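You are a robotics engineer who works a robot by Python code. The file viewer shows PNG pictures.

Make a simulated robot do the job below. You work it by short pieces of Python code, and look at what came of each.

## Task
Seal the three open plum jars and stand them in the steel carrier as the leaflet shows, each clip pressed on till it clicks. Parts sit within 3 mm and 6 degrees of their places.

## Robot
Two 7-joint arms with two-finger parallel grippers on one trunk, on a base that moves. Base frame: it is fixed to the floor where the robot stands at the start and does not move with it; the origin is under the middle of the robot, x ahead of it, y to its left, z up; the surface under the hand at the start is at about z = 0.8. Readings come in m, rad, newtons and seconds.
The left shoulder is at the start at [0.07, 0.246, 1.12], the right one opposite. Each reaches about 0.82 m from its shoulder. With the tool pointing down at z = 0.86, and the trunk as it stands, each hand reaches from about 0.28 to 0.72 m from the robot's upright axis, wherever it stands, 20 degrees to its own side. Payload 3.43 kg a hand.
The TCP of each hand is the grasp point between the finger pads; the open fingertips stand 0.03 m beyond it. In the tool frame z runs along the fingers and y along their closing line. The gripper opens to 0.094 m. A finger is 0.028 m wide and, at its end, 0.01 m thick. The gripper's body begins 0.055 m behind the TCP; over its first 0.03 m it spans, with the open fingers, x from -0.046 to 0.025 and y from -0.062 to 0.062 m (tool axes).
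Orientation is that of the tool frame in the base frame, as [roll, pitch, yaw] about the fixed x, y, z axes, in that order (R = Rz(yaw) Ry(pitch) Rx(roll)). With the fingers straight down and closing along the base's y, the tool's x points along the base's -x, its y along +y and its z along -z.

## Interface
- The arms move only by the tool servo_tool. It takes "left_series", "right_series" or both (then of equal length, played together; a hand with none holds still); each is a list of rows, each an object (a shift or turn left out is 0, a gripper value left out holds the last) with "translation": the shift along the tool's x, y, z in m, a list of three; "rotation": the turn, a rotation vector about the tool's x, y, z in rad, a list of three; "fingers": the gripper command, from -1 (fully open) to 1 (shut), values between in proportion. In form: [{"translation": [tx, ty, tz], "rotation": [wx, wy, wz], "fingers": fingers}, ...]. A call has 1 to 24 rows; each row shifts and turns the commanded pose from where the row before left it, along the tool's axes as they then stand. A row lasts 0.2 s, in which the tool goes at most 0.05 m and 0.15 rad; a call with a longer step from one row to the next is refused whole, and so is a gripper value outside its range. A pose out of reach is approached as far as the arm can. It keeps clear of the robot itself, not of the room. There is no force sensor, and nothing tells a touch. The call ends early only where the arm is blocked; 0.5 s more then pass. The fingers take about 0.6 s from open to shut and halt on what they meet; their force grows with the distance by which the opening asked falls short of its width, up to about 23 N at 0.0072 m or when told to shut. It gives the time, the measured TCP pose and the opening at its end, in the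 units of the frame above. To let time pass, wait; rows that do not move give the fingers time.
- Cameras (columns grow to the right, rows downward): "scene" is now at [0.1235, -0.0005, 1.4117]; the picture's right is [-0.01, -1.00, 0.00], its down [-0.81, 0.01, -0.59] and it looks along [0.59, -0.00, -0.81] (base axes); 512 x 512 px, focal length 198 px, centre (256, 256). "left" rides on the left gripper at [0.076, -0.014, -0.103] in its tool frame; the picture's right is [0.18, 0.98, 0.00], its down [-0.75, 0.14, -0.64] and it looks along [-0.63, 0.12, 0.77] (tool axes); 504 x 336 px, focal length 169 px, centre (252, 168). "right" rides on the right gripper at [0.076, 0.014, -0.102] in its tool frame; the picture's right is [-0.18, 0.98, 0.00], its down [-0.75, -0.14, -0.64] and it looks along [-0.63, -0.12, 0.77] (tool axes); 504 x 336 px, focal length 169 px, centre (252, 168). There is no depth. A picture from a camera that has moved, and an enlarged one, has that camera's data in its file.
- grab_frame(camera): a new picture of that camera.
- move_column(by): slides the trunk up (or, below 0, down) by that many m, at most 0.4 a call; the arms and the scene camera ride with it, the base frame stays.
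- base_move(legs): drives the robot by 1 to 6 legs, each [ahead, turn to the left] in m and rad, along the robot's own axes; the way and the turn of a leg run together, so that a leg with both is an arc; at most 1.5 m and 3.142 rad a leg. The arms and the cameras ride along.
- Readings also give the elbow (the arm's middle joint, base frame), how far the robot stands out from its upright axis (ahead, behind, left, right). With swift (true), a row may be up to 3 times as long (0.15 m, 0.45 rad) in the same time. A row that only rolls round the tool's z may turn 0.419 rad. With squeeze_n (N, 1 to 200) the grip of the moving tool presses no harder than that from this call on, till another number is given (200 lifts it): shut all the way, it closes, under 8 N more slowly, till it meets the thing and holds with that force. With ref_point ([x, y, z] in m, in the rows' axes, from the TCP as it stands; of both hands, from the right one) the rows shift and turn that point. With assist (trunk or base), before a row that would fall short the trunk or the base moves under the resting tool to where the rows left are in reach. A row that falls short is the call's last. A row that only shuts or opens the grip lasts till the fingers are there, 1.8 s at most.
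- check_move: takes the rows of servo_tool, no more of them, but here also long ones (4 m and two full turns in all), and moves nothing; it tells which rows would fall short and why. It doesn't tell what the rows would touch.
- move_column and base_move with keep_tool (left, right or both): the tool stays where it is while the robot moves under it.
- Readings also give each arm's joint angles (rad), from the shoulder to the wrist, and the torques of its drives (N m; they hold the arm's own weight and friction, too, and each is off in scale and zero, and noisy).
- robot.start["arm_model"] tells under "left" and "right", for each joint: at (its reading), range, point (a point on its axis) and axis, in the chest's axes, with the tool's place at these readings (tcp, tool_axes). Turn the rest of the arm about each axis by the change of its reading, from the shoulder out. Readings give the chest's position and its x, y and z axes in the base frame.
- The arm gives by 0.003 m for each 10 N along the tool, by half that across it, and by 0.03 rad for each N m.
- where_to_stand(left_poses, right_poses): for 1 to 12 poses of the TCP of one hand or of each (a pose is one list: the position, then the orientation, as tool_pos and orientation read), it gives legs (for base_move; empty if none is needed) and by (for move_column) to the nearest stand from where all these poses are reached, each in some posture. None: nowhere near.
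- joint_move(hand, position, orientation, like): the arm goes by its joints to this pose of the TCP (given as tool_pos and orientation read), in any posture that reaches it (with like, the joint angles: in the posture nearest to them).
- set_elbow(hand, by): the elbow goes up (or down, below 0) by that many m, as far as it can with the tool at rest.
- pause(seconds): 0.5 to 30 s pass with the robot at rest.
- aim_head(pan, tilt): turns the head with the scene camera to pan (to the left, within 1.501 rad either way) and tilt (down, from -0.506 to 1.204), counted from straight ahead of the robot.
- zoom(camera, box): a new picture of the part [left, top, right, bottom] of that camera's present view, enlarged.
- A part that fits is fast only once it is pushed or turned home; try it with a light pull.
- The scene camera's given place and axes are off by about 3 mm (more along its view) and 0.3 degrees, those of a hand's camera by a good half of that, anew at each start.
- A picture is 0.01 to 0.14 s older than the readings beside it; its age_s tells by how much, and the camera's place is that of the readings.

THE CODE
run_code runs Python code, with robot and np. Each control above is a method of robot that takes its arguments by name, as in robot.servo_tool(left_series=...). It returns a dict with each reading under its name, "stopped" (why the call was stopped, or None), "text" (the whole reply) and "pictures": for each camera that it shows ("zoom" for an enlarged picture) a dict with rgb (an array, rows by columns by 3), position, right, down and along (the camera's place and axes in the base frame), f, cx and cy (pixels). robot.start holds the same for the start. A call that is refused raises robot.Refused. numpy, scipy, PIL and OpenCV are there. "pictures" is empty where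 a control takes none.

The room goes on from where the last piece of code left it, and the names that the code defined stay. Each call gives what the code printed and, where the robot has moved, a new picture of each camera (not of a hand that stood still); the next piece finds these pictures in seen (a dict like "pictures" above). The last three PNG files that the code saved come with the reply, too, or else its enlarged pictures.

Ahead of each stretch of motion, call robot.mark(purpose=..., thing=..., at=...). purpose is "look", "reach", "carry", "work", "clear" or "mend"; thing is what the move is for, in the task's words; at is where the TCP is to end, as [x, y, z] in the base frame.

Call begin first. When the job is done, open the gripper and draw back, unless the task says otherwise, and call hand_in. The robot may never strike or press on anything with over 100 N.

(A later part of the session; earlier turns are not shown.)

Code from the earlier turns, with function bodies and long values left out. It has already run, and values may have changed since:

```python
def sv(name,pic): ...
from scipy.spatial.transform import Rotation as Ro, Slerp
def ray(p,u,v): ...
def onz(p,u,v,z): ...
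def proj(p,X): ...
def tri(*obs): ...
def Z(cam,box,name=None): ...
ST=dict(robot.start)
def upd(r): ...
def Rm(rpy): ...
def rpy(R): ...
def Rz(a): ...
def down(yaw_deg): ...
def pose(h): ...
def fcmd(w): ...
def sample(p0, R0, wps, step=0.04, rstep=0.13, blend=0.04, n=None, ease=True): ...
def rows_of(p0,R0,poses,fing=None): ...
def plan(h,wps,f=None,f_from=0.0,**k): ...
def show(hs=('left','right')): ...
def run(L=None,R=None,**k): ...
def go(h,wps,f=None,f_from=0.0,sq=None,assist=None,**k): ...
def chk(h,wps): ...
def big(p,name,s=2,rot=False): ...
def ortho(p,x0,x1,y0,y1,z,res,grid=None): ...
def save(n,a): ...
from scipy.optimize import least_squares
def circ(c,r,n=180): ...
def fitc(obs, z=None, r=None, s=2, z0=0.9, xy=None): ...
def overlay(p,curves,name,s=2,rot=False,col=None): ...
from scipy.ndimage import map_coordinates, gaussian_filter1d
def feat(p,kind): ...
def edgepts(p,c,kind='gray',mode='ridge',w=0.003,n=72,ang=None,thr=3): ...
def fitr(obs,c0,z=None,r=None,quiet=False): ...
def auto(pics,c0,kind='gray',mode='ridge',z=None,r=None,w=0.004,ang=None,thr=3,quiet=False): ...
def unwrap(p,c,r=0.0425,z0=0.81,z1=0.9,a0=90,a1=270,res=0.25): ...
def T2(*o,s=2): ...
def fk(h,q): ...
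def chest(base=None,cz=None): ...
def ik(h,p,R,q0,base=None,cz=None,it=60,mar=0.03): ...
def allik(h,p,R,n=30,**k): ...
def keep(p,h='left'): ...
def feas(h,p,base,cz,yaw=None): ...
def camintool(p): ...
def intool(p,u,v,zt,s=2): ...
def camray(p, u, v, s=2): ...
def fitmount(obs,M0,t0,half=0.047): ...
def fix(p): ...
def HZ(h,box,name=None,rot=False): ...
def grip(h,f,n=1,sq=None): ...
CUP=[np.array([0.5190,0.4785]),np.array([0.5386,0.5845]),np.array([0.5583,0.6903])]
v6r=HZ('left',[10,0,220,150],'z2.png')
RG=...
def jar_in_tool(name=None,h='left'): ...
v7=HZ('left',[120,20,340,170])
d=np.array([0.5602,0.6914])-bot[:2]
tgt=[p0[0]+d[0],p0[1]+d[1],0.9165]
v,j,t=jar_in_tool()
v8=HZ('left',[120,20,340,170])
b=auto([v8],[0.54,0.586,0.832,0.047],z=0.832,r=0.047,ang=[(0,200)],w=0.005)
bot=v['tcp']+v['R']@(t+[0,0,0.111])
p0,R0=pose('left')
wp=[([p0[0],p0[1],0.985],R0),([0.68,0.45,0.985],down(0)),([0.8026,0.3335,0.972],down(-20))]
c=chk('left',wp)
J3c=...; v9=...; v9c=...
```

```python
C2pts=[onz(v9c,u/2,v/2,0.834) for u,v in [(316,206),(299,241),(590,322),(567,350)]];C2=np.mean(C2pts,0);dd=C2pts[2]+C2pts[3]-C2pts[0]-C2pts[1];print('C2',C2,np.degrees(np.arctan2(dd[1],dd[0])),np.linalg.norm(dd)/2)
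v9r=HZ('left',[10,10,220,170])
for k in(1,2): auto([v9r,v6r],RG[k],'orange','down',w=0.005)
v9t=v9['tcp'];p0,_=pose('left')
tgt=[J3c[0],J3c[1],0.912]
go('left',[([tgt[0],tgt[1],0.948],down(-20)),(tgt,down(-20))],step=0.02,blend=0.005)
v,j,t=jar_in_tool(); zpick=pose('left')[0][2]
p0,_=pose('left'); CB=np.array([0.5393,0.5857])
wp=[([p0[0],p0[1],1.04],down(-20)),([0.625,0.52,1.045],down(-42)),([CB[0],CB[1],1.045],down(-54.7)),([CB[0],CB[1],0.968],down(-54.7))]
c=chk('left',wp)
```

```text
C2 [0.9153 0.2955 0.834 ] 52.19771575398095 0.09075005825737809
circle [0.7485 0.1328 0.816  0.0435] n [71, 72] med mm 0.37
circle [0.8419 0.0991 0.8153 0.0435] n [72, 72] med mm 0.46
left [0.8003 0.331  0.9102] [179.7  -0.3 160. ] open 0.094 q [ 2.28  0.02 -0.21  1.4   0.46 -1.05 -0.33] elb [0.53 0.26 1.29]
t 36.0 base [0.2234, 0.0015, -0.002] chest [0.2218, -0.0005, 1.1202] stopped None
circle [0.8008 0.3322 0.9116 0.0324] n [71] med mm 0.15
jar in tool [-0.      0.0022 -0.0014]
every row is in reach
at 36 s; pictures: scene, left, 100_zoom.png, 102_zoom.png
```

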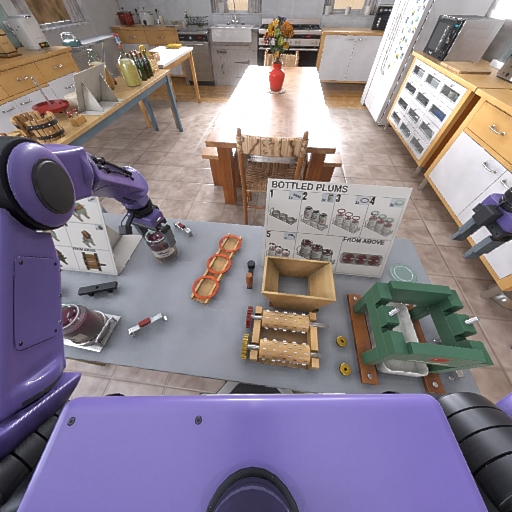

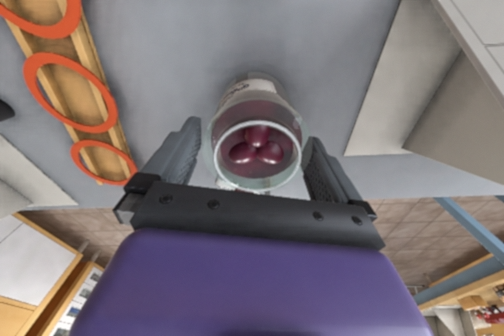

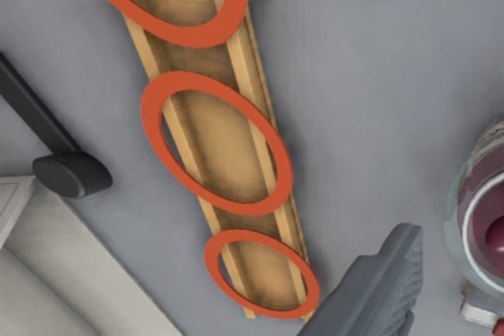

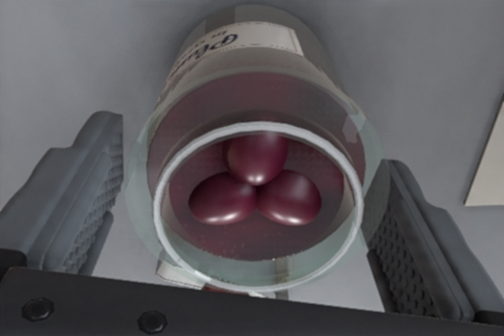

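```python
upd(robot.servo_tool(left_series=[{'translation':[0,0.002,0]},{'fingers':1.0}])); print(ST['left_opening'])
p0,_=pose('left'); wp[0]=([p0[0],p0[1],1.04],down(-20))
robot.mark(purpose='carry',thing='third plum jar',at=[float(CB[0]),float(CB[1]),0.917])
wp=wp[:3]+[([CB[0],CB[1],1.03],down(-54.7))]
wp=[wp[0],wp[1],([CB[0],CB[1],1.043],down(-54.7))]
if ST['left_opening']>0.08: go('left',wp,step=0.035,blend=0.04)
v,j,t=jar_in_tool()
v10=HZ('left',[100,0,400,200])
b=auto([v10],[*CB,0.832,0.047],z=0.832,r=0.047,ang=[(90,190)],w=0.005)
jc=auto([v10],[0.5595,0.6908,0.919,0.0324],z=0.919,r=0.0324,w=0.005);ja=auto([v10],[0.5205,0.4785,0.919,0.0324],z=0.919,r=0.0324,w=0.005)
bot=v['tcp']+v['R']@(t+[0,0,0.111]);print('jar bottom',bot)
overlay(v10,[circ(j,.0324),circ(b,.047),circ(jc,.0324),circ(ja,.0324),circ(bot,.042)],'z1.png');
```

```text
0.0875
left [0.5425 0.5888 1.0388] [179.6   0.2 125.2] open 0.0875 q [ 2.87  0.21 -0.95  1.8   0.46 -1.19 -1.67] elb [0.38 0.33 1.38]
t 41.2 base [0.2234, 0.0015, -0.002] chest [0.2217, 0.0014, 1.1196] stopped None
circle [0.542  0.5887 1.0399 0.0324] n [72] med mm 0.12
jar in tool [ 0.0001  0.0002 -0.0013]
circle [0.54   0.5856 0.832  0.047 ] n [21] med mm 0.11
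circle [0.5594 0.6905 0.919  0.0324] n [72] med mm 0.22
circle [0.5203 0.4798 0.919  0.0324] n [37] med mm 0.23
jar bottom [0.5427 0.5888 0.9289]
at 41 s; pictures: scene, left, z1.png
```

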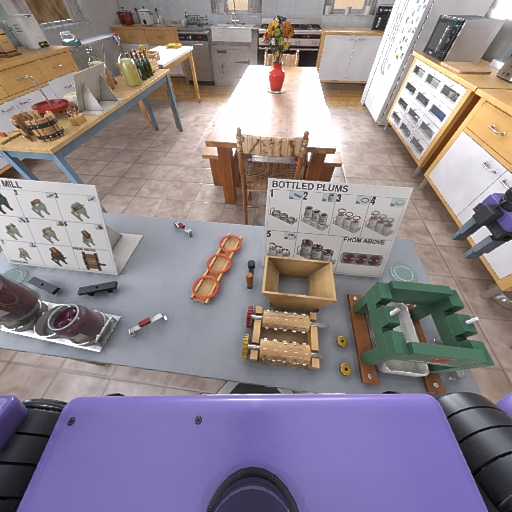

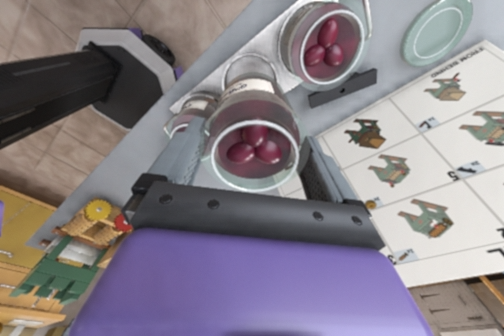

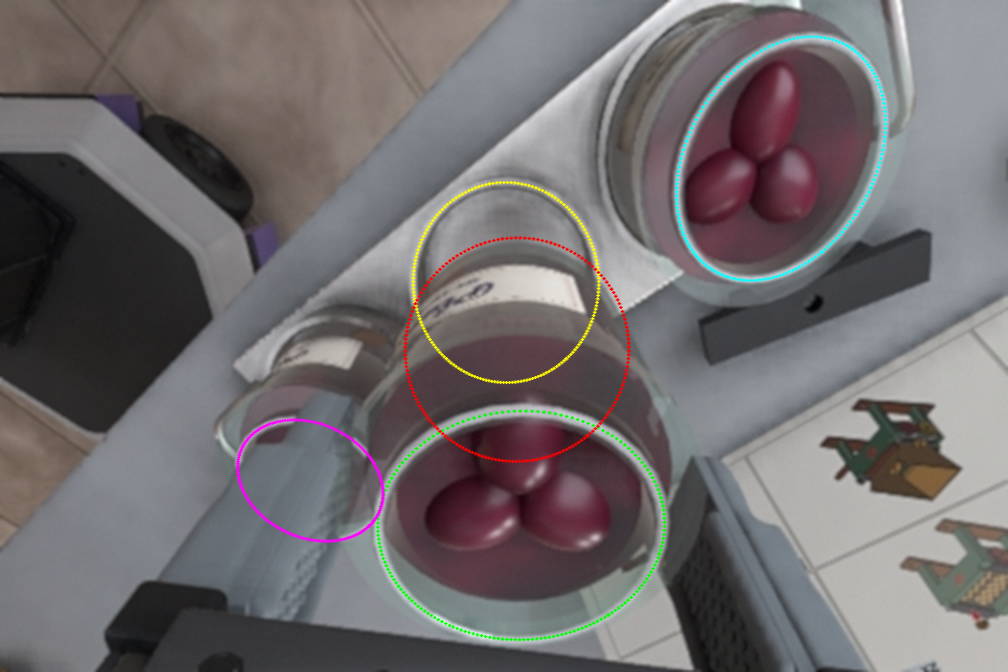

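```python
go('left',[([0.5398,0.5855,0.953],down(-54.7))],step=0.025)
v,j,t=jar_in_tool()
v11=HZ('left',[140,0,380,160])
b=auto([v11],[*CB,0.832,0.047],z=0.832,r=0.047,ang=[(75,175)],w=0.005)
bot=v['tcp']+v['R']@(t+[0,0,0.111]);print('jar bottom',bot)
overlay(v11,[circ(j,.0324),circ(b,.047),circ(bot,.042)],'z1.png');
```

```text
left [0.5387 0.5829 0.9554] [-179.9    0.   125.1] open 0.0875 q [ 2.68  0.26 -0.95  1.88  0.57 -0.94 -1.89] elb [0.43 0.35 1.36]
t 42.8 base [0.2234, 0.0015, -0.002] chest [0.2218, 0.0008, 1.1198] stopped None
circle [0.5376 0.5825 0.9554 0.0324] n [72] med mm 0.11
jar in tool [-0.0001  0.0001 -0.0011]
circle [0.5408 0.5837 0.832  0.047 ] n [21] med mm 0.11
jar bottom [0.5373 0.5824 0.8444]
at 43 s; pictures: scene, left, z1.png
```

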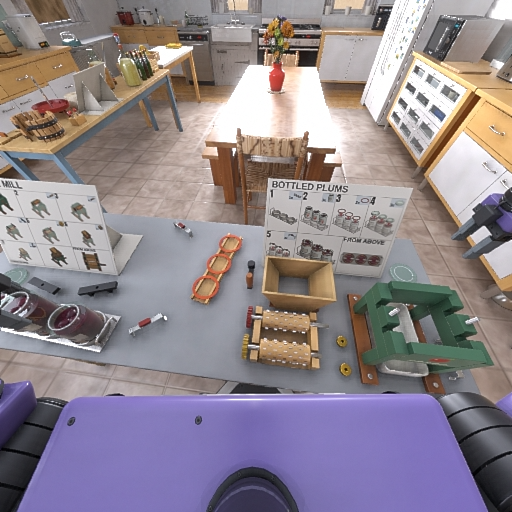

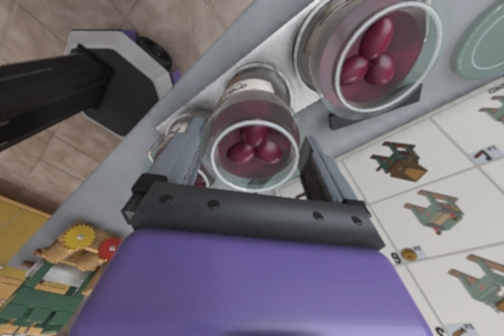

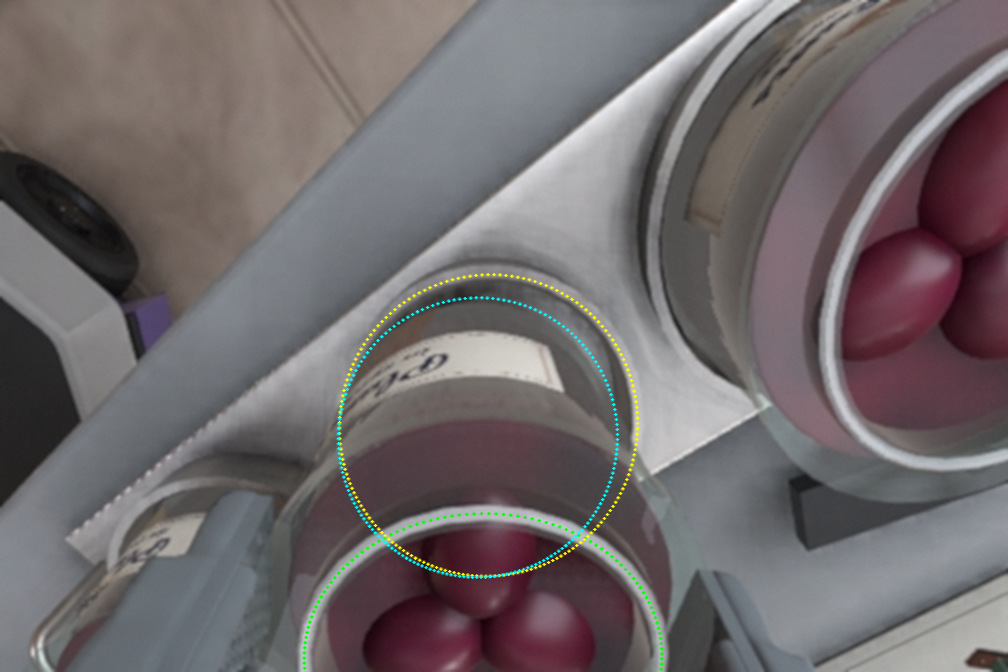

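```python
p0,_=pose('left'); d=np.array([0.5401,0.5846])-bot[:2]
tgt=[p0[0]+d[0],p0[1]+d[1],0.916]
go('left',[([tgt[0],tgt[1],0.947],down(-54.7)),(tgt,down(-54.7))],step=0.011,blend=0.003)
v,j,t=jar_in_tool()
v12=HZ('left',[140,0,380,160])
b=auto([v12],[*CB,0.832,0.047],z=0.832,r=0.047,ang=[(75,175)],w=0.004)
bot=v['tcp']+v['R']@(t+[0,0,0.111]);print('jar bottom',bot)
overlay(v12,[circ(j,.0324),circ(b,.047)],'z1.png');
```

```text
left [0.54   0.5852 0.9173] [179.9  -0.3 125.7] open 0.0875 q [ 2.62  0.34 -0.91  1.87  0.55 -0.84 -1.92] elb [0.44 0.36 1.34]
t 44.2 base [0.2234, 0.0015, -0.002] chest [0.2215, 0.0003, 1.1199] stopped None
circle [0.5403 0.5856 0.9184 0.0324] n [72] med mm 0.11
jar in tool [-0.0002  0.0002 -0.0012]
circle [0.5405 0.5838 0.832  0.047 ] n [21] med mm 0.13
jar bottom [0.5403 0.5862 0.8074]
at 44 s; pictures: scene, left, z1.png
```

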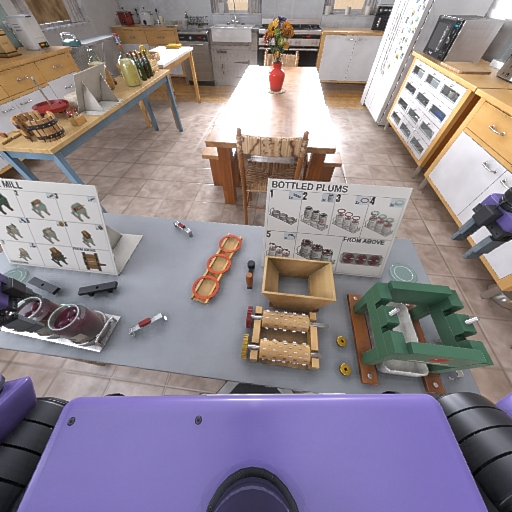

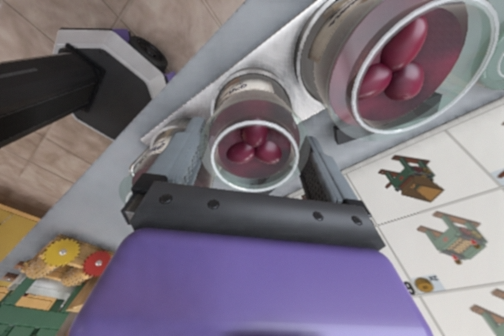

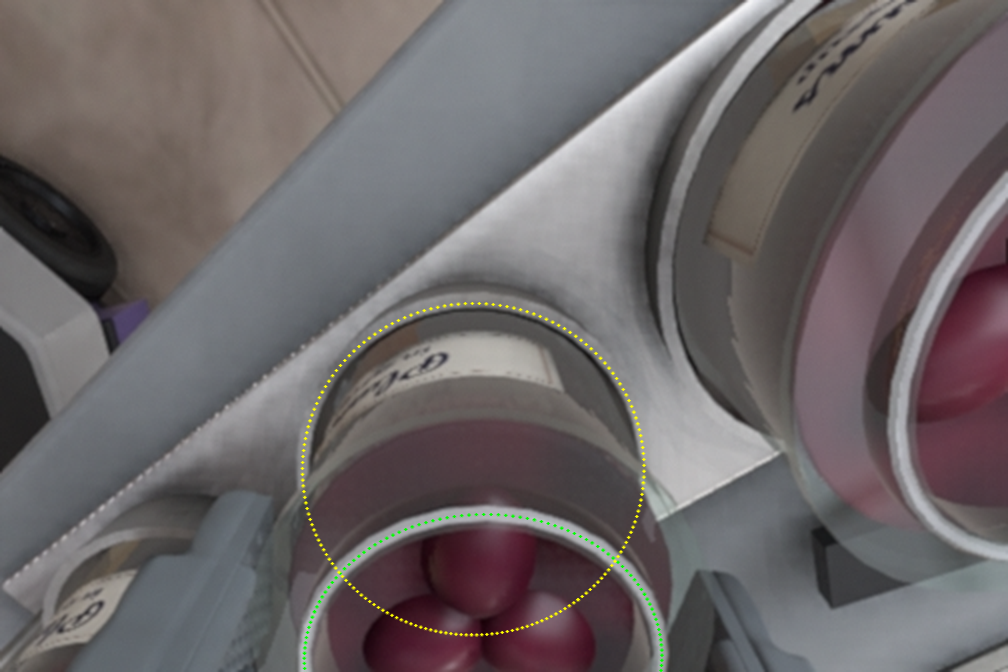

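```python
JAR=[np.array([0.5205,0.4790]),np.array([0.5402,0.5856]),np.array([0.5595,0.6907])]
p0,R0=pose('left')
wp=[([p0[0],p0[1],0.985],R0),([0.60,0.40,0.98],down(-38)),([0.6555,0.166,0.92],down(-19.6)),([0.6555,0.1655,0.872],down(-19.6))]
c=chk('left',wp)
def ringfit(v,c0,name=None,r_o=None):
    o=auto([v],[c0[0],c0[1],c0[2],0.044],'orange','down',z=c0[2],w=0.005,quiet=True)
    return o
if 'every row' in c['text']:
    robot.mark(purpose='clear',thing='third plum jar',at=[float(p0[0]),float(p0[1]),0.985])
    grip('left',-1.0)
    robot.mark(purpose='reach',thing='first rubber ring',at=[0.6555,0.1655,0.84])
    go('left',wp,blend=0.025)
    v13=HZ('left',[165,55,345,175],'z1.png')
    o=auto([v13],[0.6555,0.1655,0.815,0.044],'orange','down',z=0.815,w=0.005); auto([v13,v6r],o,'orange','down'); auto([v13],o,'orange','down',r=0.044)
    sj=Z('scene',[0,270,120,390],None);big(sj,'z2.png')
```

```text
every row is in reach
opening 0.0941
left [0.6552 0.1647 0.8704] [179.7  -0.1 160. ] open 0.0941 q [ 2.56 -0.2   0.15  2.05  0.31 -0.58 -0.11] elb [0.47 0.18 1.34]
t 49.2 base [0.2234, 0.0015, -0.002] chest [0.2224, -0.0003, 1.119] stopped None
circle [0.6554 0.1643 0.815  0.0438] n [72] med mm 0.07
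circle [0.6563 0.1643 0.8129 0.0443] n [72, 43] med mm 0.14
circle [0.6558 0.1643 0.8142 0.044 ] n [72] med mm 0.07
at 49 s; pictures: scene, left, z1.png, z2.png
```

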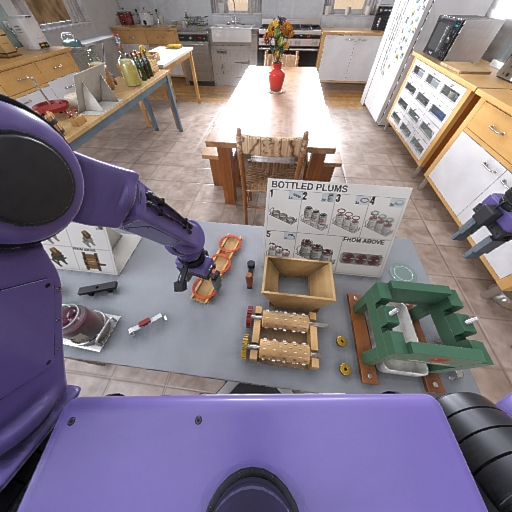

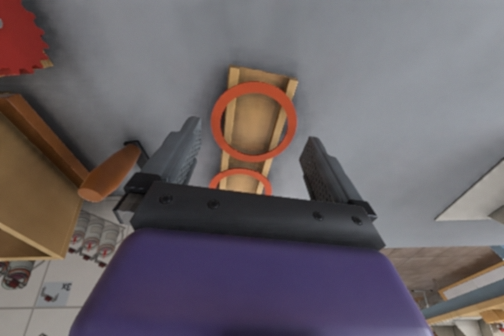

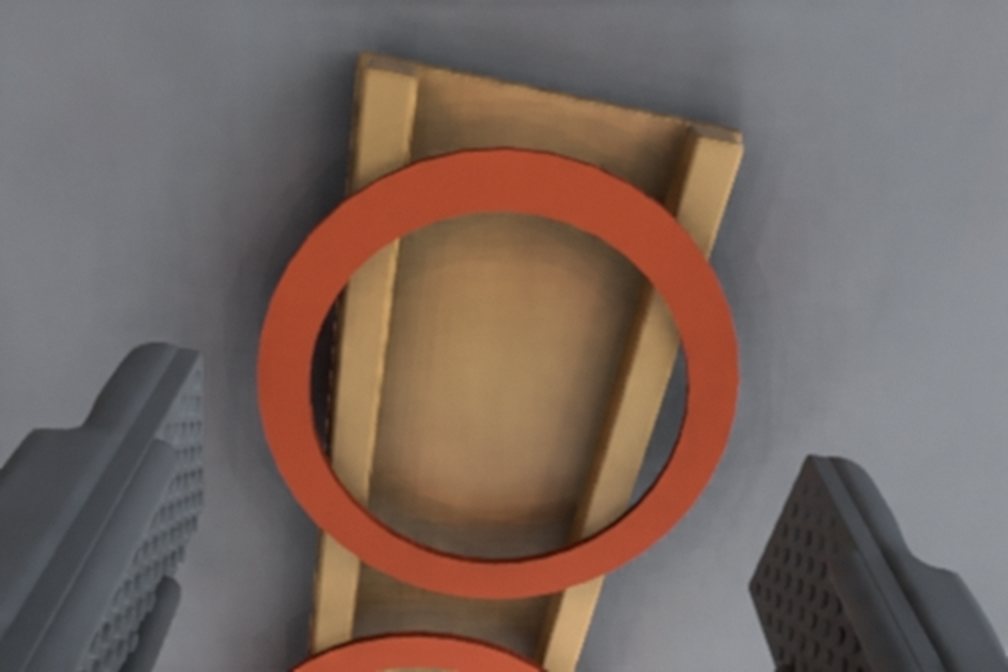

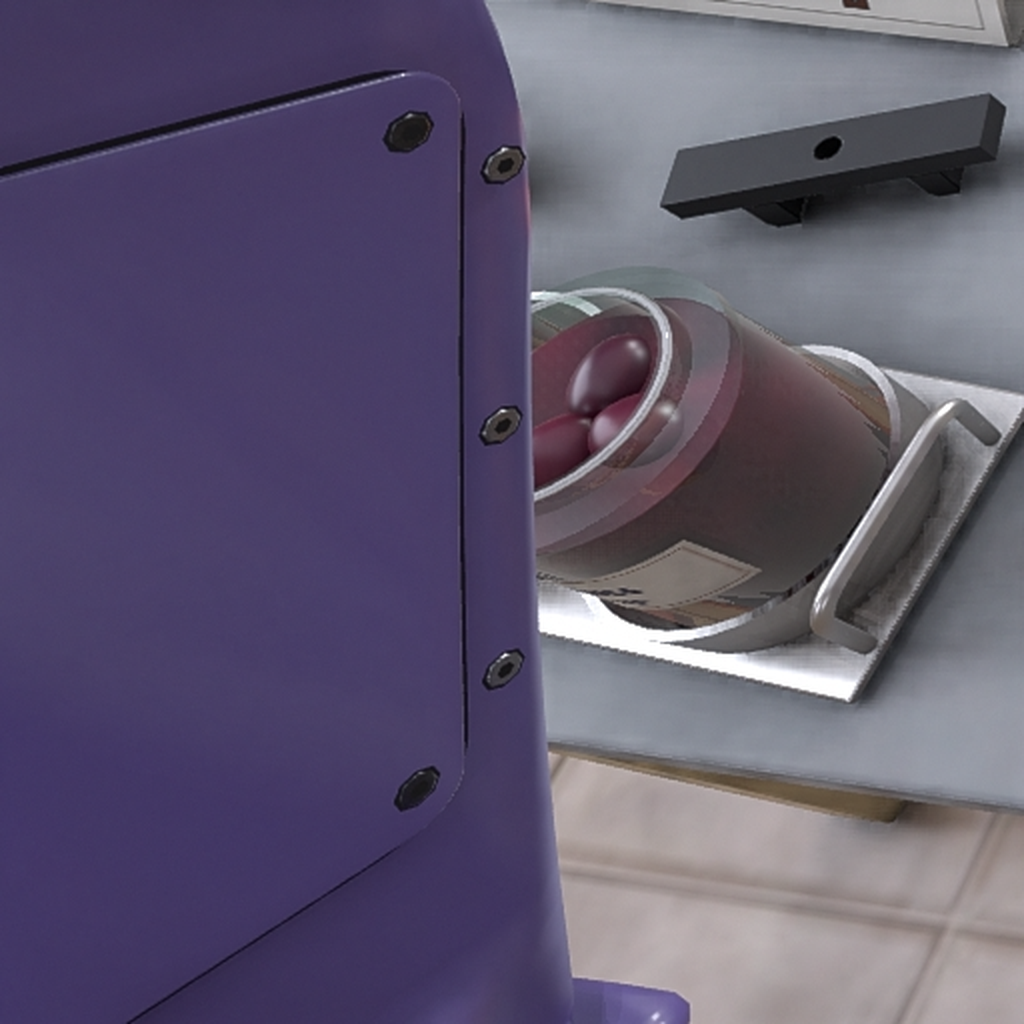

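```python
def ring_in_tool(name=None,zt=0.025,h='left'):
    v=HZ(h,[165,65,345,185]); c0=v['tcp']+v['R']@[0,0,zt]
    o=auto([v],[*c0,0.044],'orange','down',r=0.044,w=0.006,quiet=True); o=auto([v],o,'orange','down',r=0.044)
    i=auto([v],[*o[:3],0.0345],'orange','up',z=o[2],w=0.002,ang=None)
    t=v['R'].T@(o[:3]-v['tcp']);print('ring in tool',t)
    if name: overlay(v,[circ(o,.044),circ(i,i[3])],name)
    return v,o,t
p0,_=pose('left'); d=np.array([0.6558,0.1643])-v13['tcp'][:2]
go('left',[([p0[0]+d[0],p0[1]+d[1],0.8385],down(-19.6))],step=0.014)
v,o,t=ring_in_tool('z1.png')
```

```text
left [0.6551 0.1647 0.8379] [-179.7   -0.1  160.5] open 0.0941 q [ 2.46 -0.2   0.14  2.02  0.3  -0.5  -0.13] elb [0.49 0.19 1.32]
t 50.4 base [0.2234, 0.0015, -0.002] chest [0.2227, 0.0001, 1.119] stopped None
circle [0.6561 0.1636 0.8127 0.044 ] n [72] med mm 0.06
circle [0.656  0.1636 0.8127 0.0347] n [72] med mm 0.14
ring in tool [-0.0004 -0.0006  0.0248]
at 50 s; pictures: scene, left, z1.png
```

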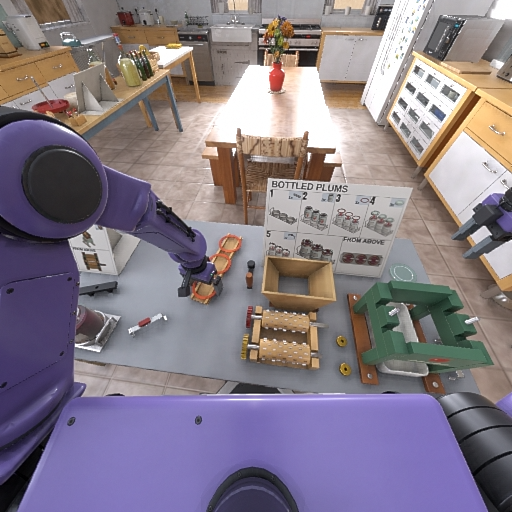

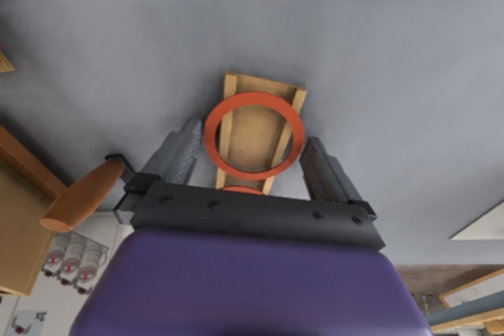

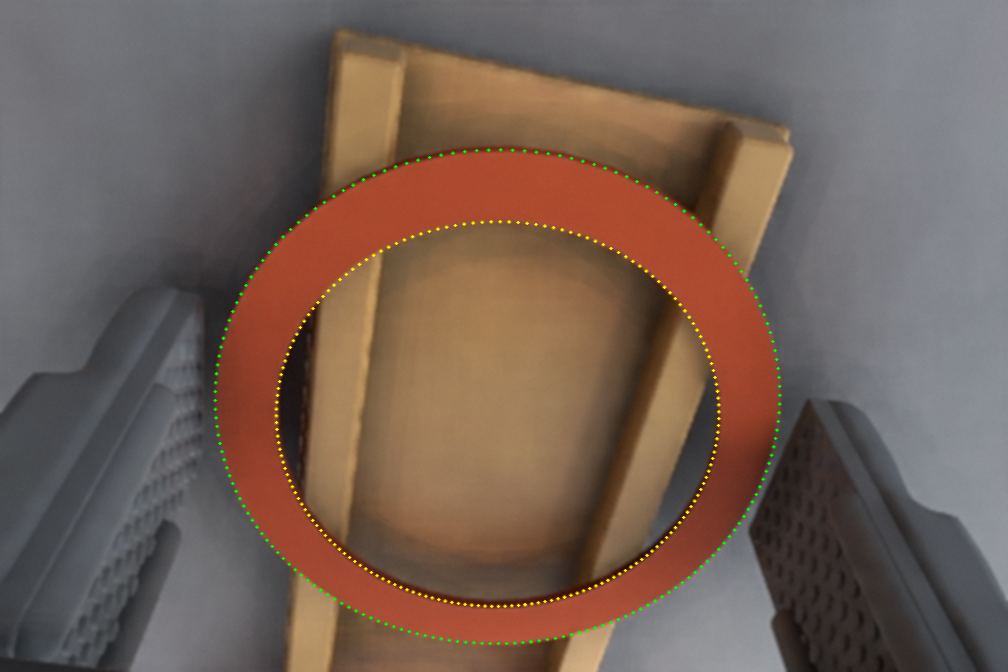

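```python
def rimfit(v,xy,z=0.919,ang=None,w=0.004,free=False):
    c=np.array([xy[0],xy[1],z,0.0324]);F=feat(v,'orange')
    for ww in (w,0.003,0.002):
        pts=edgepts(v,c,'min','ridge',ww,ang=ang,n=120,thr=2)
        pts=[(a,b) for a,b in pts if F[max(0,int(b)-5):int(b)+6,max(0,int(a)-5):int(a)+6].max()<60]
        c=fitr([(v,pts)],c,z=None if free else z,r=0.0324,quiet=ww>0.002)
    return c
def ring_vs_jar(k,name='z1.png',zt=0.025):
    v,o,t=ring_in_tool(zt=zt); v2=HZ('left',[165,50,345,170])
    j=rimfit(v2,JAR[k]); jf=rimfit(v2,j[:2],free=True)
    overlay(v2,[circ(o,.044),circ(j,.0324)],name); print('jar - ring',(j[:3]-o[:3]),' free',jf[:3]-o[:3]); return o,j,jf
grip('left',1.0)
p0,_=pose('left');k=2
wp=[([p0[0],p0[1],0.90],down(-19.6)),([0.625,0.33,0.985],down(-19.6)),([JAR[k][0]+0.003,JAR[k][1]-0.02,0.985],down(-19.6)),([JAR[k][0],JAR[k][1],0.966],down(-19.6))]
robot.mark(purpose='carry',thing='first rubber ring',at=[float(JAR[k][0]),float(JAR[k][1]),0.942])
if ST['left_opening']>0.08:
    go('left',wp,blend=0.04)
    o,j,jf=ring_vs_jar(k)
```

```text
opening 0.0866
left [0.558  0.688  0.9684] [179.8  -0.2 160.6] open 0.0866 q [ 2.71  0.63 -0.87  1.39  0.3  -1.18 -1.03] elb [0.4  0.43 1.31]
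t 55.4 base [0.2234, 0.0015, -0.002] chest [0.2226, -0.0002, 1.1192] stopped None
circle [0.5577 0.6892 0.9436 0.044 ] n [72] med mm 0.20
circle [0.5571 0.6892 0.9436 0.0342] n [72] med mm 0.20
ring in tool [-0.0002  0.0005  0.0238]
circle [0.5597 0.6902 0.919  0.0324] n [74] med mm 0.10
circle [0.5606 0.69   0.9179 0.0324] n [75] med mm 0.09
jar - ring [ 0.002   0.001  -0.0246]  free [ 0.0029  0.0008 -0.0257]
at 55 s; pictures: scene, left, z1.png
```

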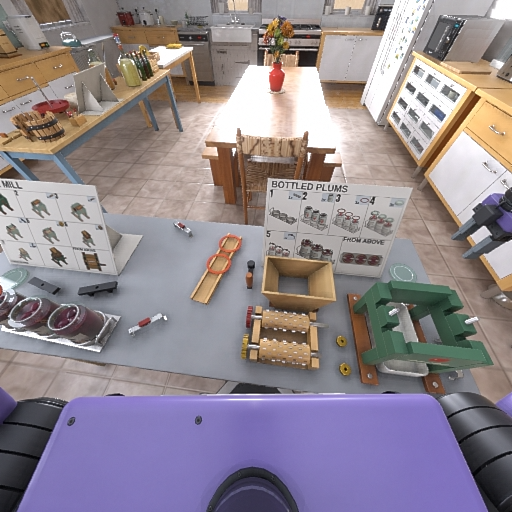

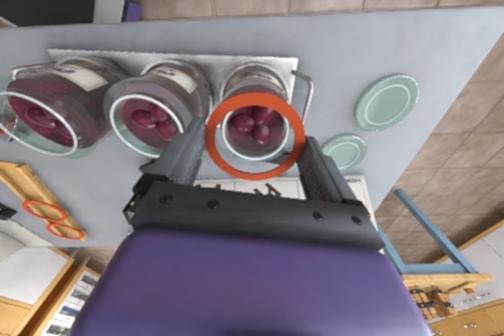

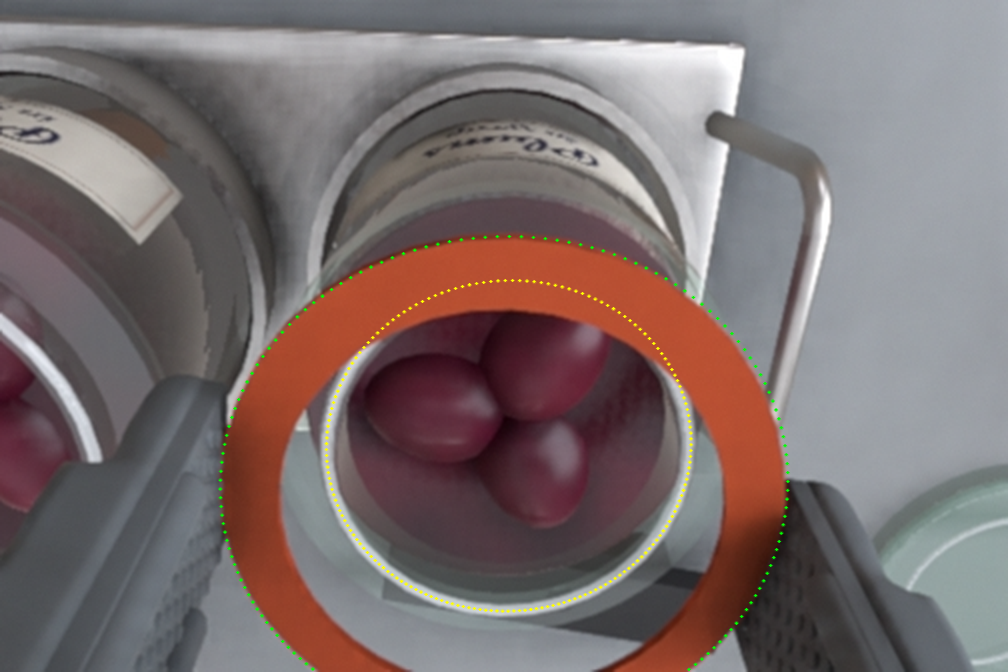

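```python
def circ3(c,rv,r,n=180):
    return (circ([0,0,0],r,n)@Ro.from_rotvec([rv[0],rv[1],0]).as_matrix().T)+c[:3]
def edge3(p,c,rv,r,kind,mode,w,n=120,thr=3):
    F=feat(p,kind);H,W=F.shape;out=[];dr=np.linspace(-w,w,61);Rr=Ro.from_rotvec([rv[0],rv[1],0]).as_matrix()
    for t in np.linspace(0,2*np.pi,n,endpoint=False):
        P=np.stack([(r+dr)*np.cos(t),(r+dr)*np.sin(t),np.zeros(61)],-1)@Rr.T+c[:3];uv=proj(p,P)
        if uv.min()<1 or uv[:,0].max()>W-1 or uv[:,1].max()>H-1: continue
        g=map_coordinates(F,[uv[:,1]-.5,uv[:,0]-.5],order=1)
        if mode=='ridge':
            sg=0.0006/(dr[1]-dr[0]); h=-gaussian_filter1d(g,sg,order=2,mode='nearest')*sg*sg
        else:
            sg=0.0003/(dr[1]-dr[0]); h=gaussian_filter1d(g,sg,order=1,mode='nearest')*sg*(1 if mode=='up' else -1)
        i=int(np.argmax(h))
        if 2<i<58 and h[i]>thr: out.append(tuple(uv[i]))
    return out
def fit3(p,c,specs,rv=(0,0),ws=(0.004,0.002,0.0015),thr=3):
    x=np.r_[c[:3],rv]
    for w in ws:
        G=[(r,np.array([ray(p,a,b)[1] for a,b in edge3(p,x[:3],x[3:],r,k,m,w,thr=thr)])) for r,k,m in specs];o_=np.array(p['position'])
        def res(x):
            n=Ro.from_rotvec([x[3],x[4],0]).apply([0,0,1]);out=[]
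            for r,D in G:
                q=o_+D*(((x[:3]-o_)@n)/(D@n))[:,None];out.append(np.linalg.norm(q-x[:3],axis=1)-r)
            return np.concatenate(out)*1000
        f=least_squares(res,x,x_scale=[.001,.001,.001,.02,.02],loss='cauchy',f_scale=0.2);x=f.x
    print('centre',x[:3],'tilt deg',np.degrees(x[3:]).round(1),'med %.2f'%np.median(np.abs(f.fun)),[len(D) for r,D in G]);return x
RS=[(0.044,'orange','down'),(0.0347,'orange','up')]
x=fit3(v13,[0.6558,0.1643,0.814],RS)
vv=HZ('left',[165,65,345,185]); x=fit3(vv,o,RS); print(vv['R'].T@(x[:3]-vv['tcp']))
overlay(vv,[circ3(x,x[3:],0.044),circ3(x,x[3:],0.0347)],'z1.png')
sj=Z('scene',[0,270,120,390],None);big(sj,'z2.png')
vl=HZ('left',[310,60,430,180],'z3.png')
L1=auto([vl],[0.602,0.89,0.812,0.030],z=0.812,w=0.008); 
```

```text
centre [0.6558 0.1643 0.8139] tilt deg [ 0.  -0.5] med 0.06 [120, 120]
centre [0.5578 0.6888 0.943 ] tilt deg [ 1.2 -0.8] med 0.16 [120, 120]
[-0.0005  0.0001  0.0244]
circle [0.6026 0.8902 0.812  0.0298] n [72] med mm 0.07
at 55 s; pictures: z1.png, z2.png, z3.png
```

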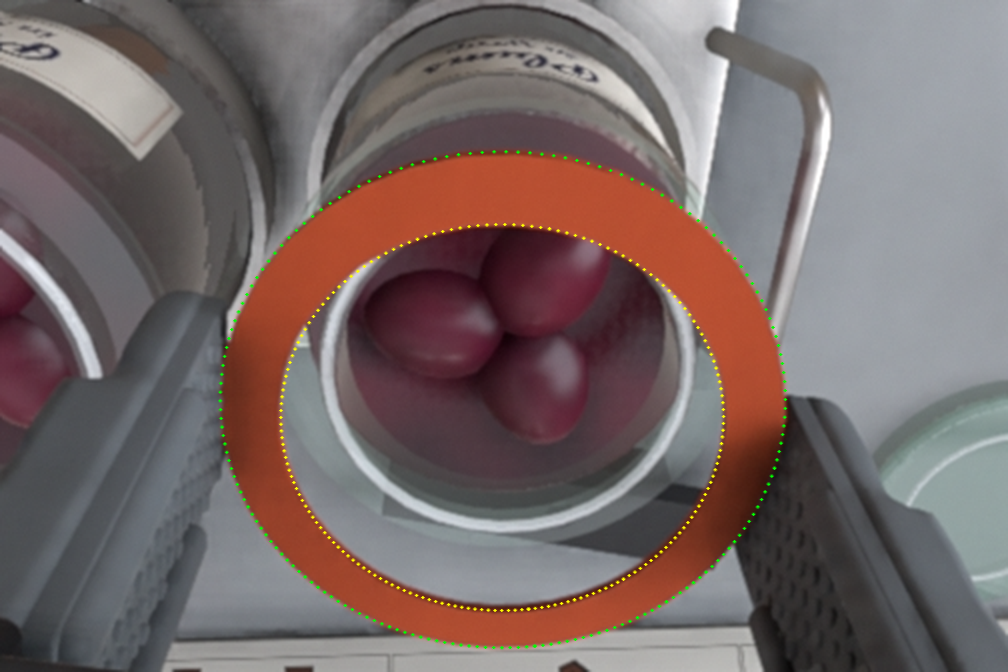

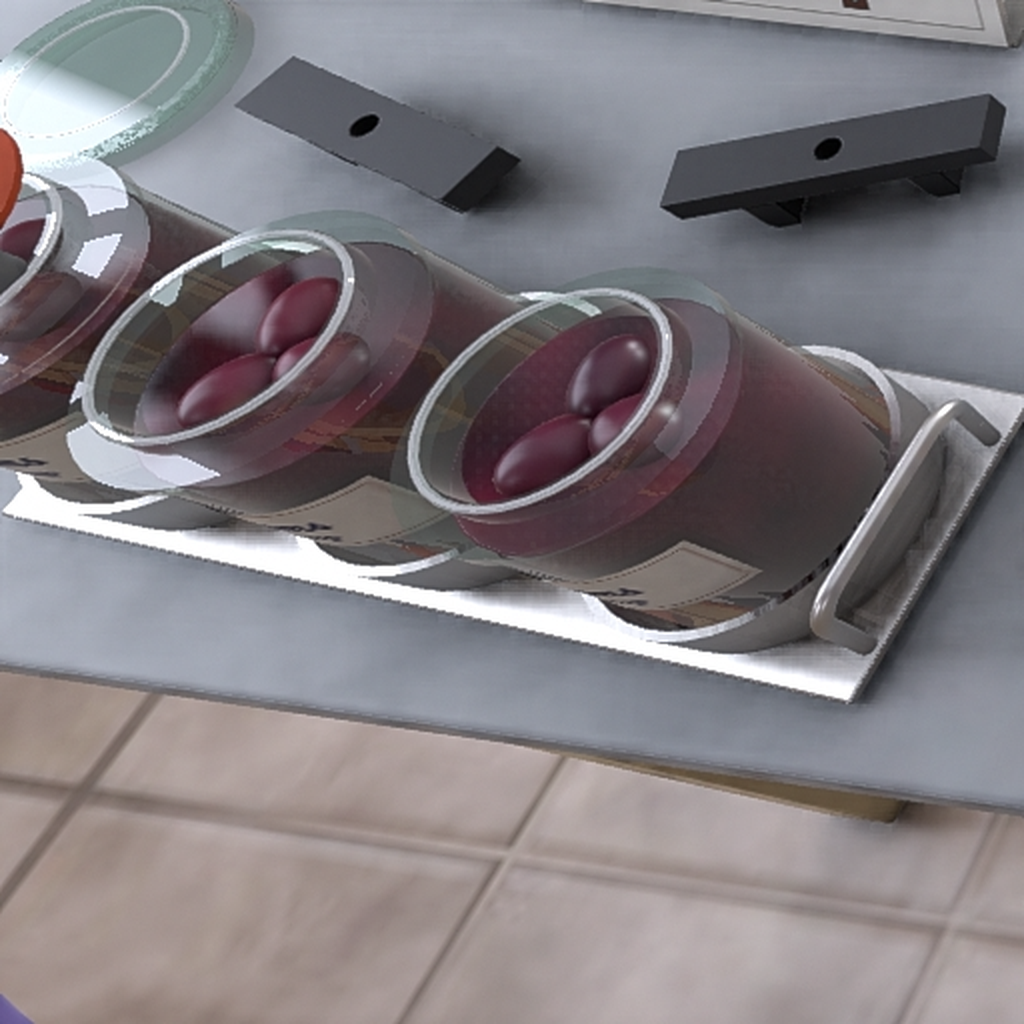

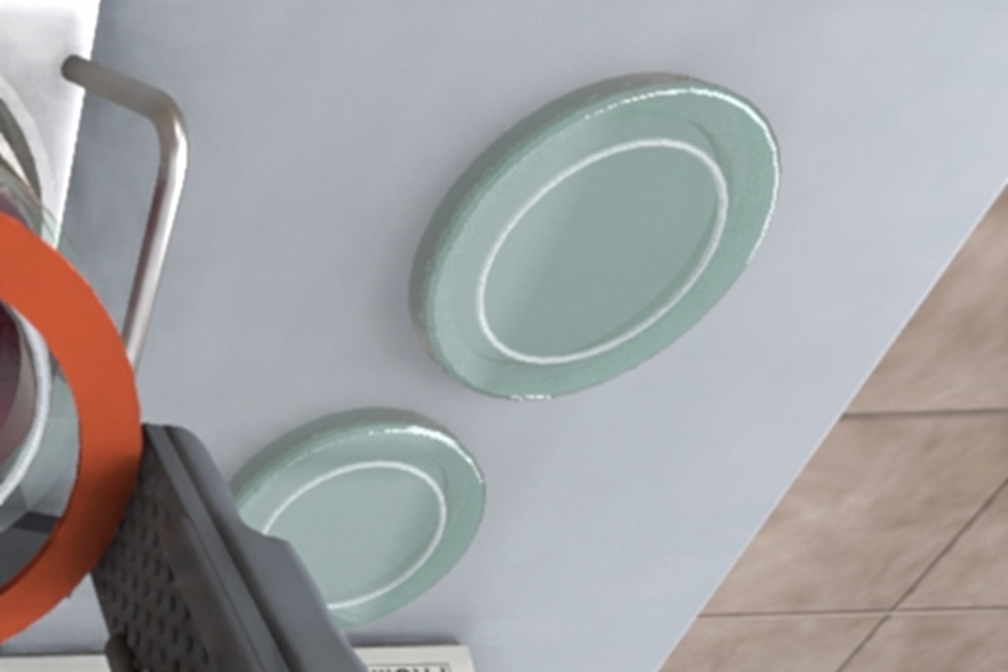

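```python
def rel(h,*ds,step=0.008,f=None,sq=None):
    p0,R0=pose(h);wp=[];p=p0.copy()
    for d in ds: p=p+np.array(d,float);wp.append((p.copy(),R0))
    return go(h,wp,step=step,blend=0.003,f=f,sq=sq)
L2=auto([vl],[0.693,0.842,0.812,0.030],z=0.812,r=0.0298,w=0.008)
rel('left',[0.0024,0.0012,-0.018],step=0.01)
o,j,jf=ring_vs_jar(2)
```

```text
circle [0.6907 0.8399 0.812  0.0298] n [53] med mm 0.08
left [0.5607 0.691  0.9498] [179.8  -0.2 160.6] open 0.0866 q [ 2.67  0.65 -0.85  1.38  0.28 -1.14 -1.04] elb [0.41 0.44 1.3 ]
t 56.6 base [0.2234, 0.0015, -0.002] chest [0.2226, 0.0001, 1.1192] stopped None
circle [0.5603 0.692  0.9249 0.044 ] n [72] med mm 0.20
circle [0.5596 0.6918 0.9249 0.0343] n [72] med mm 0.21
ring in tool [-0.0002  0.0005  0.0237]
circle [0.5589 0.6914 0.919  0.0324] n [78] med mm 0.19
circle [0.5605 0.6909 0.9171 0.0324] n [80] med mm 0.07
jar - ring [-0.0014 -0.0006 -0.0059]  free [ 0.0002 -0.0011 -0.0078]
at 57 s; pictures: scene, left, z1.png
```

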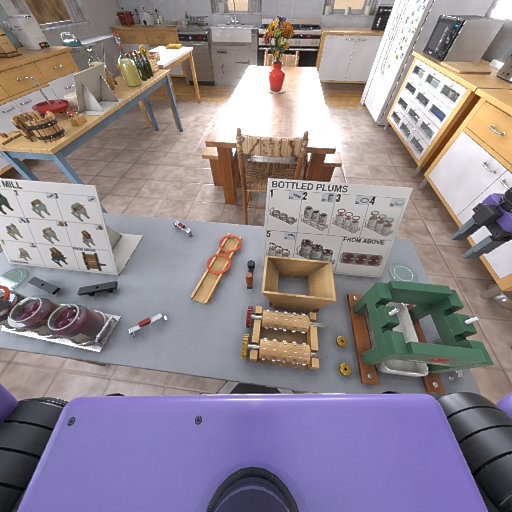

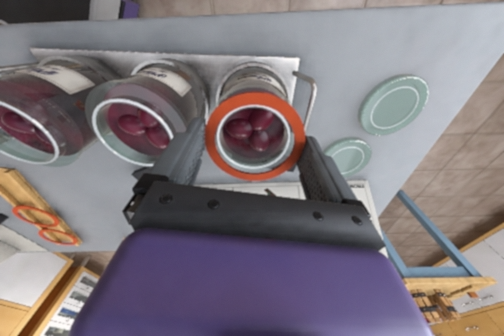

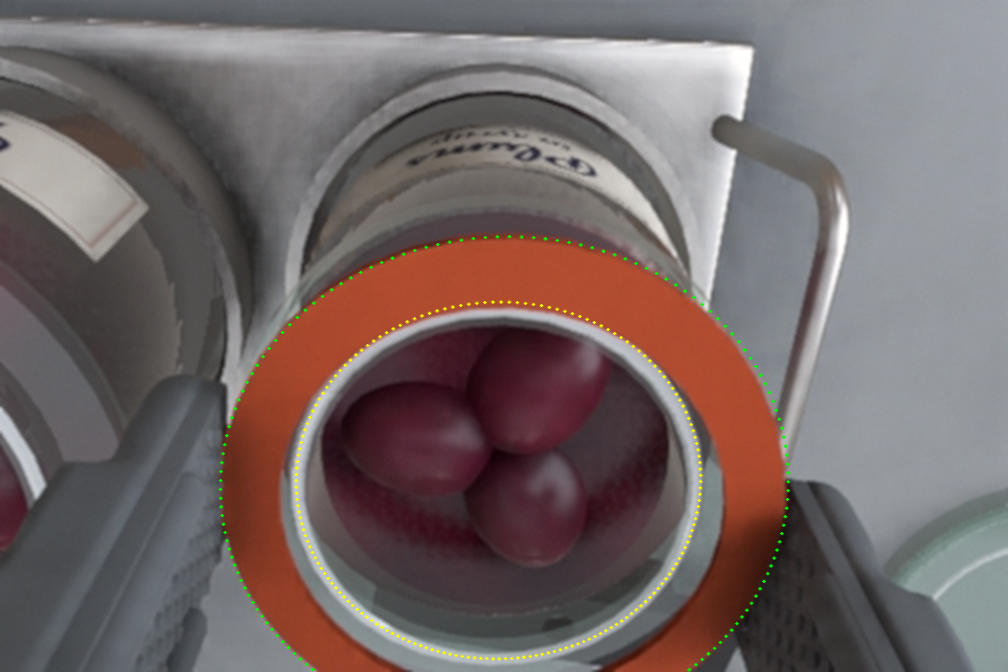

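```python
vz=HZ('left',[188,88,323,178])
x=fit3(vz,o,RS,ws=(0.002,0.0015)); 
jj=auto([vz],jf,'min','ridge',r=0.0324,w=0.002)
overlay(vz,[circ3(x,x[3:],0.044),circ3(x,x[3:],0.0347),circ(jj,.0324)],'z1.png'); big(vz,'z2.png')
print(jj[:3]-x[:3])
```

```text
centre [0.5603 0.6915 0.9238] tilt deg [1.7 0.5] med 0.11 [104, 120]
circle [0.5608 0.6909 0.9169 0.0324] n [72] med mm 0.17
[ 0.0005 -0.0006 -0.0069]
at 57 s; pictures: z1.png, z2.png
```

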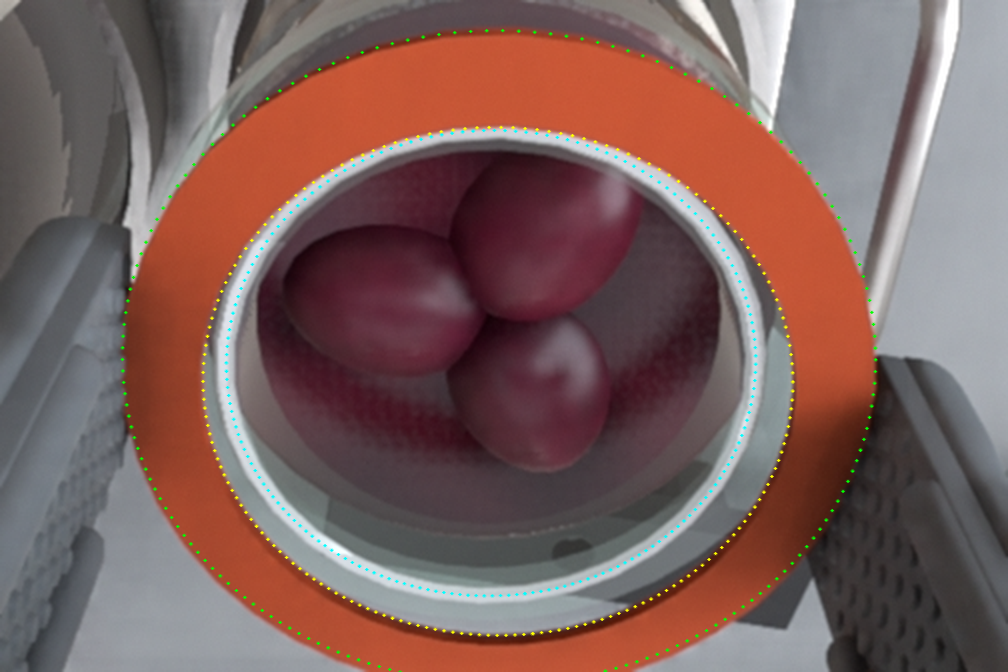

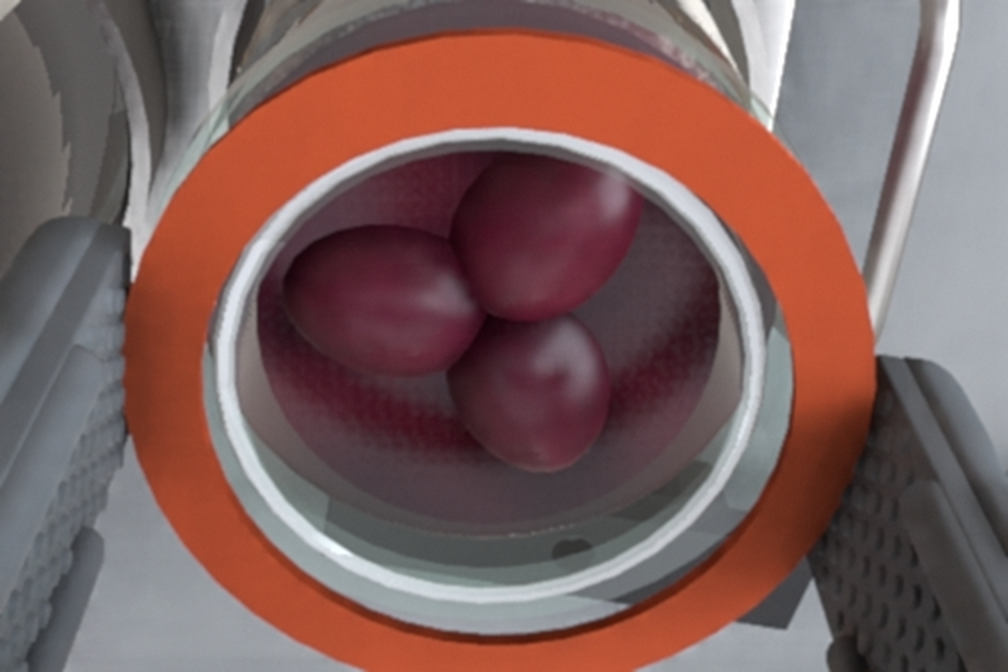

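```python
rel('left',[0.0001,-0.0003,-0.0088],step=0.004)
vz=HZ('left',[188,88,323,178])
x=fit3(vz,np.array(o[:3])+[0,0,-0.009],RS[:1],ws=(0.003,0.002,0.0015)); print(vz['R'].T@(x[:3]-vz['tcp']))
jj=auto([vz],jj,'min','ridge',r=0.0322,w=0.003)
big(vz,'z1.png'); print(jj[:3]-x[:3])
```

```text
left [0.56   0.6917 0.9437] [-180.    -0.1  160.7] open 0.0866 q [ 2.66  0.67 -0.84  1.38  0.28 -1.13 -1.04] elb [0.41 0.44 1.3 ]
t 57.6 base [0.2234, 0.0015, -0.002] chest [0.2226, -0.0002, 1.1192] stopped None
centre [0.5608 0.6911 0.9184] tilt deg [ 1.  -1.1] med 0.10 [100]
[-0.0005  0.0002  0.0243]
circle [0.5595 0.6905 0.9207 0.0322] n [72] med mm 0.09
[-0.0013 -0.0006  0.0022]
at 58 s; pictures: scene, left, z1.png
```

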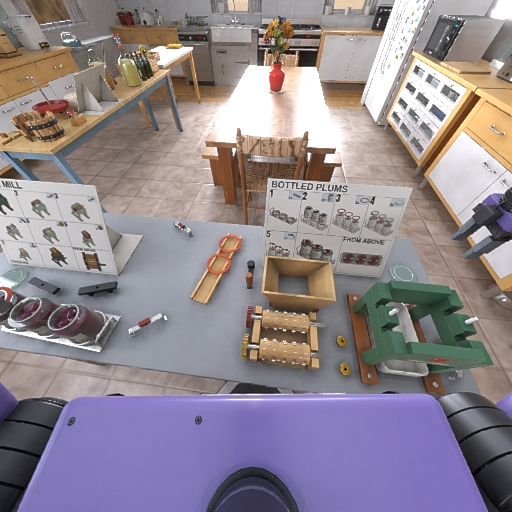

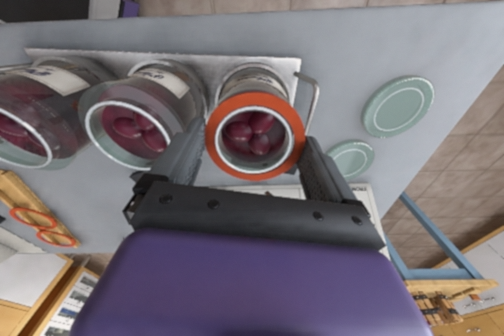

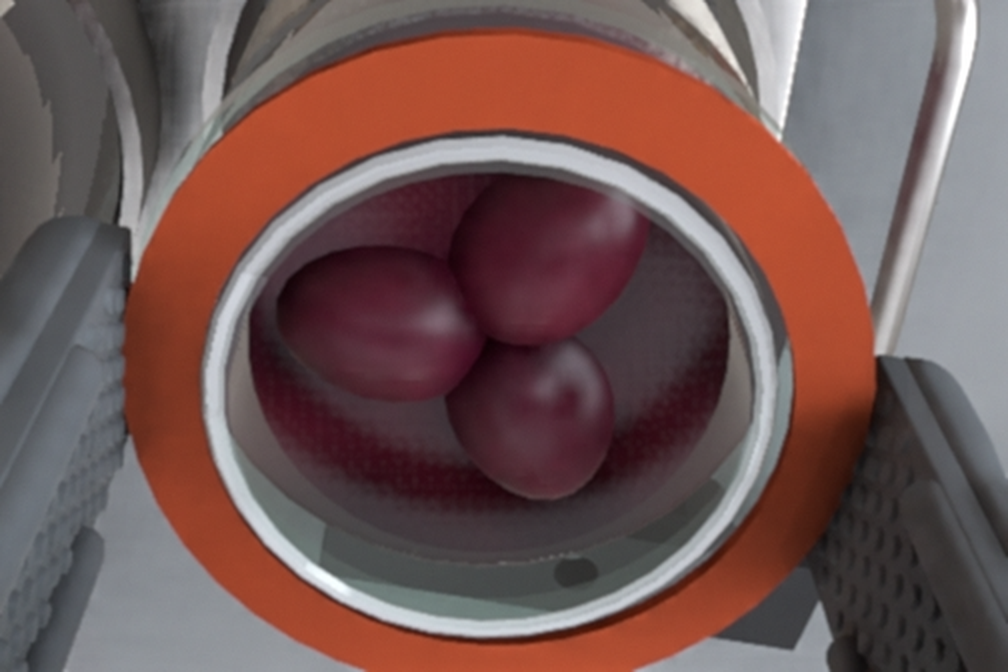

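```python
robot.mark(purpose='clear',thing='first rubber ring',at=[0.56,0.691,0.985])
grip('left',-1.0)
vz=HZ('left',[188,85,323,175]);big(vz,'z1.png')
def seated(vz,k):
    jj=auto([vz],[*JAR[k],0.92,0.0322],'min','ridge',r=0.0322,w=0.004)
    x=fit3(vz,[*JAR[k],0.915],RS[:1],ws=(0.005,0.003,0.0015)); oo=auto([vz],[*x[:3],0.044],'orange','down',r=0.044,w=0.002); print('ring - rim',oo[:3]-jj[:3]); return jj,oo
jj,oo=seated(vz,2)
```

```text
opening 0.0939
circle [0.5601 0.6904 0.9193 0.0322] n [68] med mm 0.09
centre [0.5615 0.6911 0.9108] tilt deg [-0.2 -1.1] med 0.06 [100]
circle [0.5613 0.6911 0.9114 0.044 ] n [60] med mm 0.14
ring - rim [ 0.0012  0.0007 -0.0079]
at 58 s; pictures: scene, left, z1.png
```

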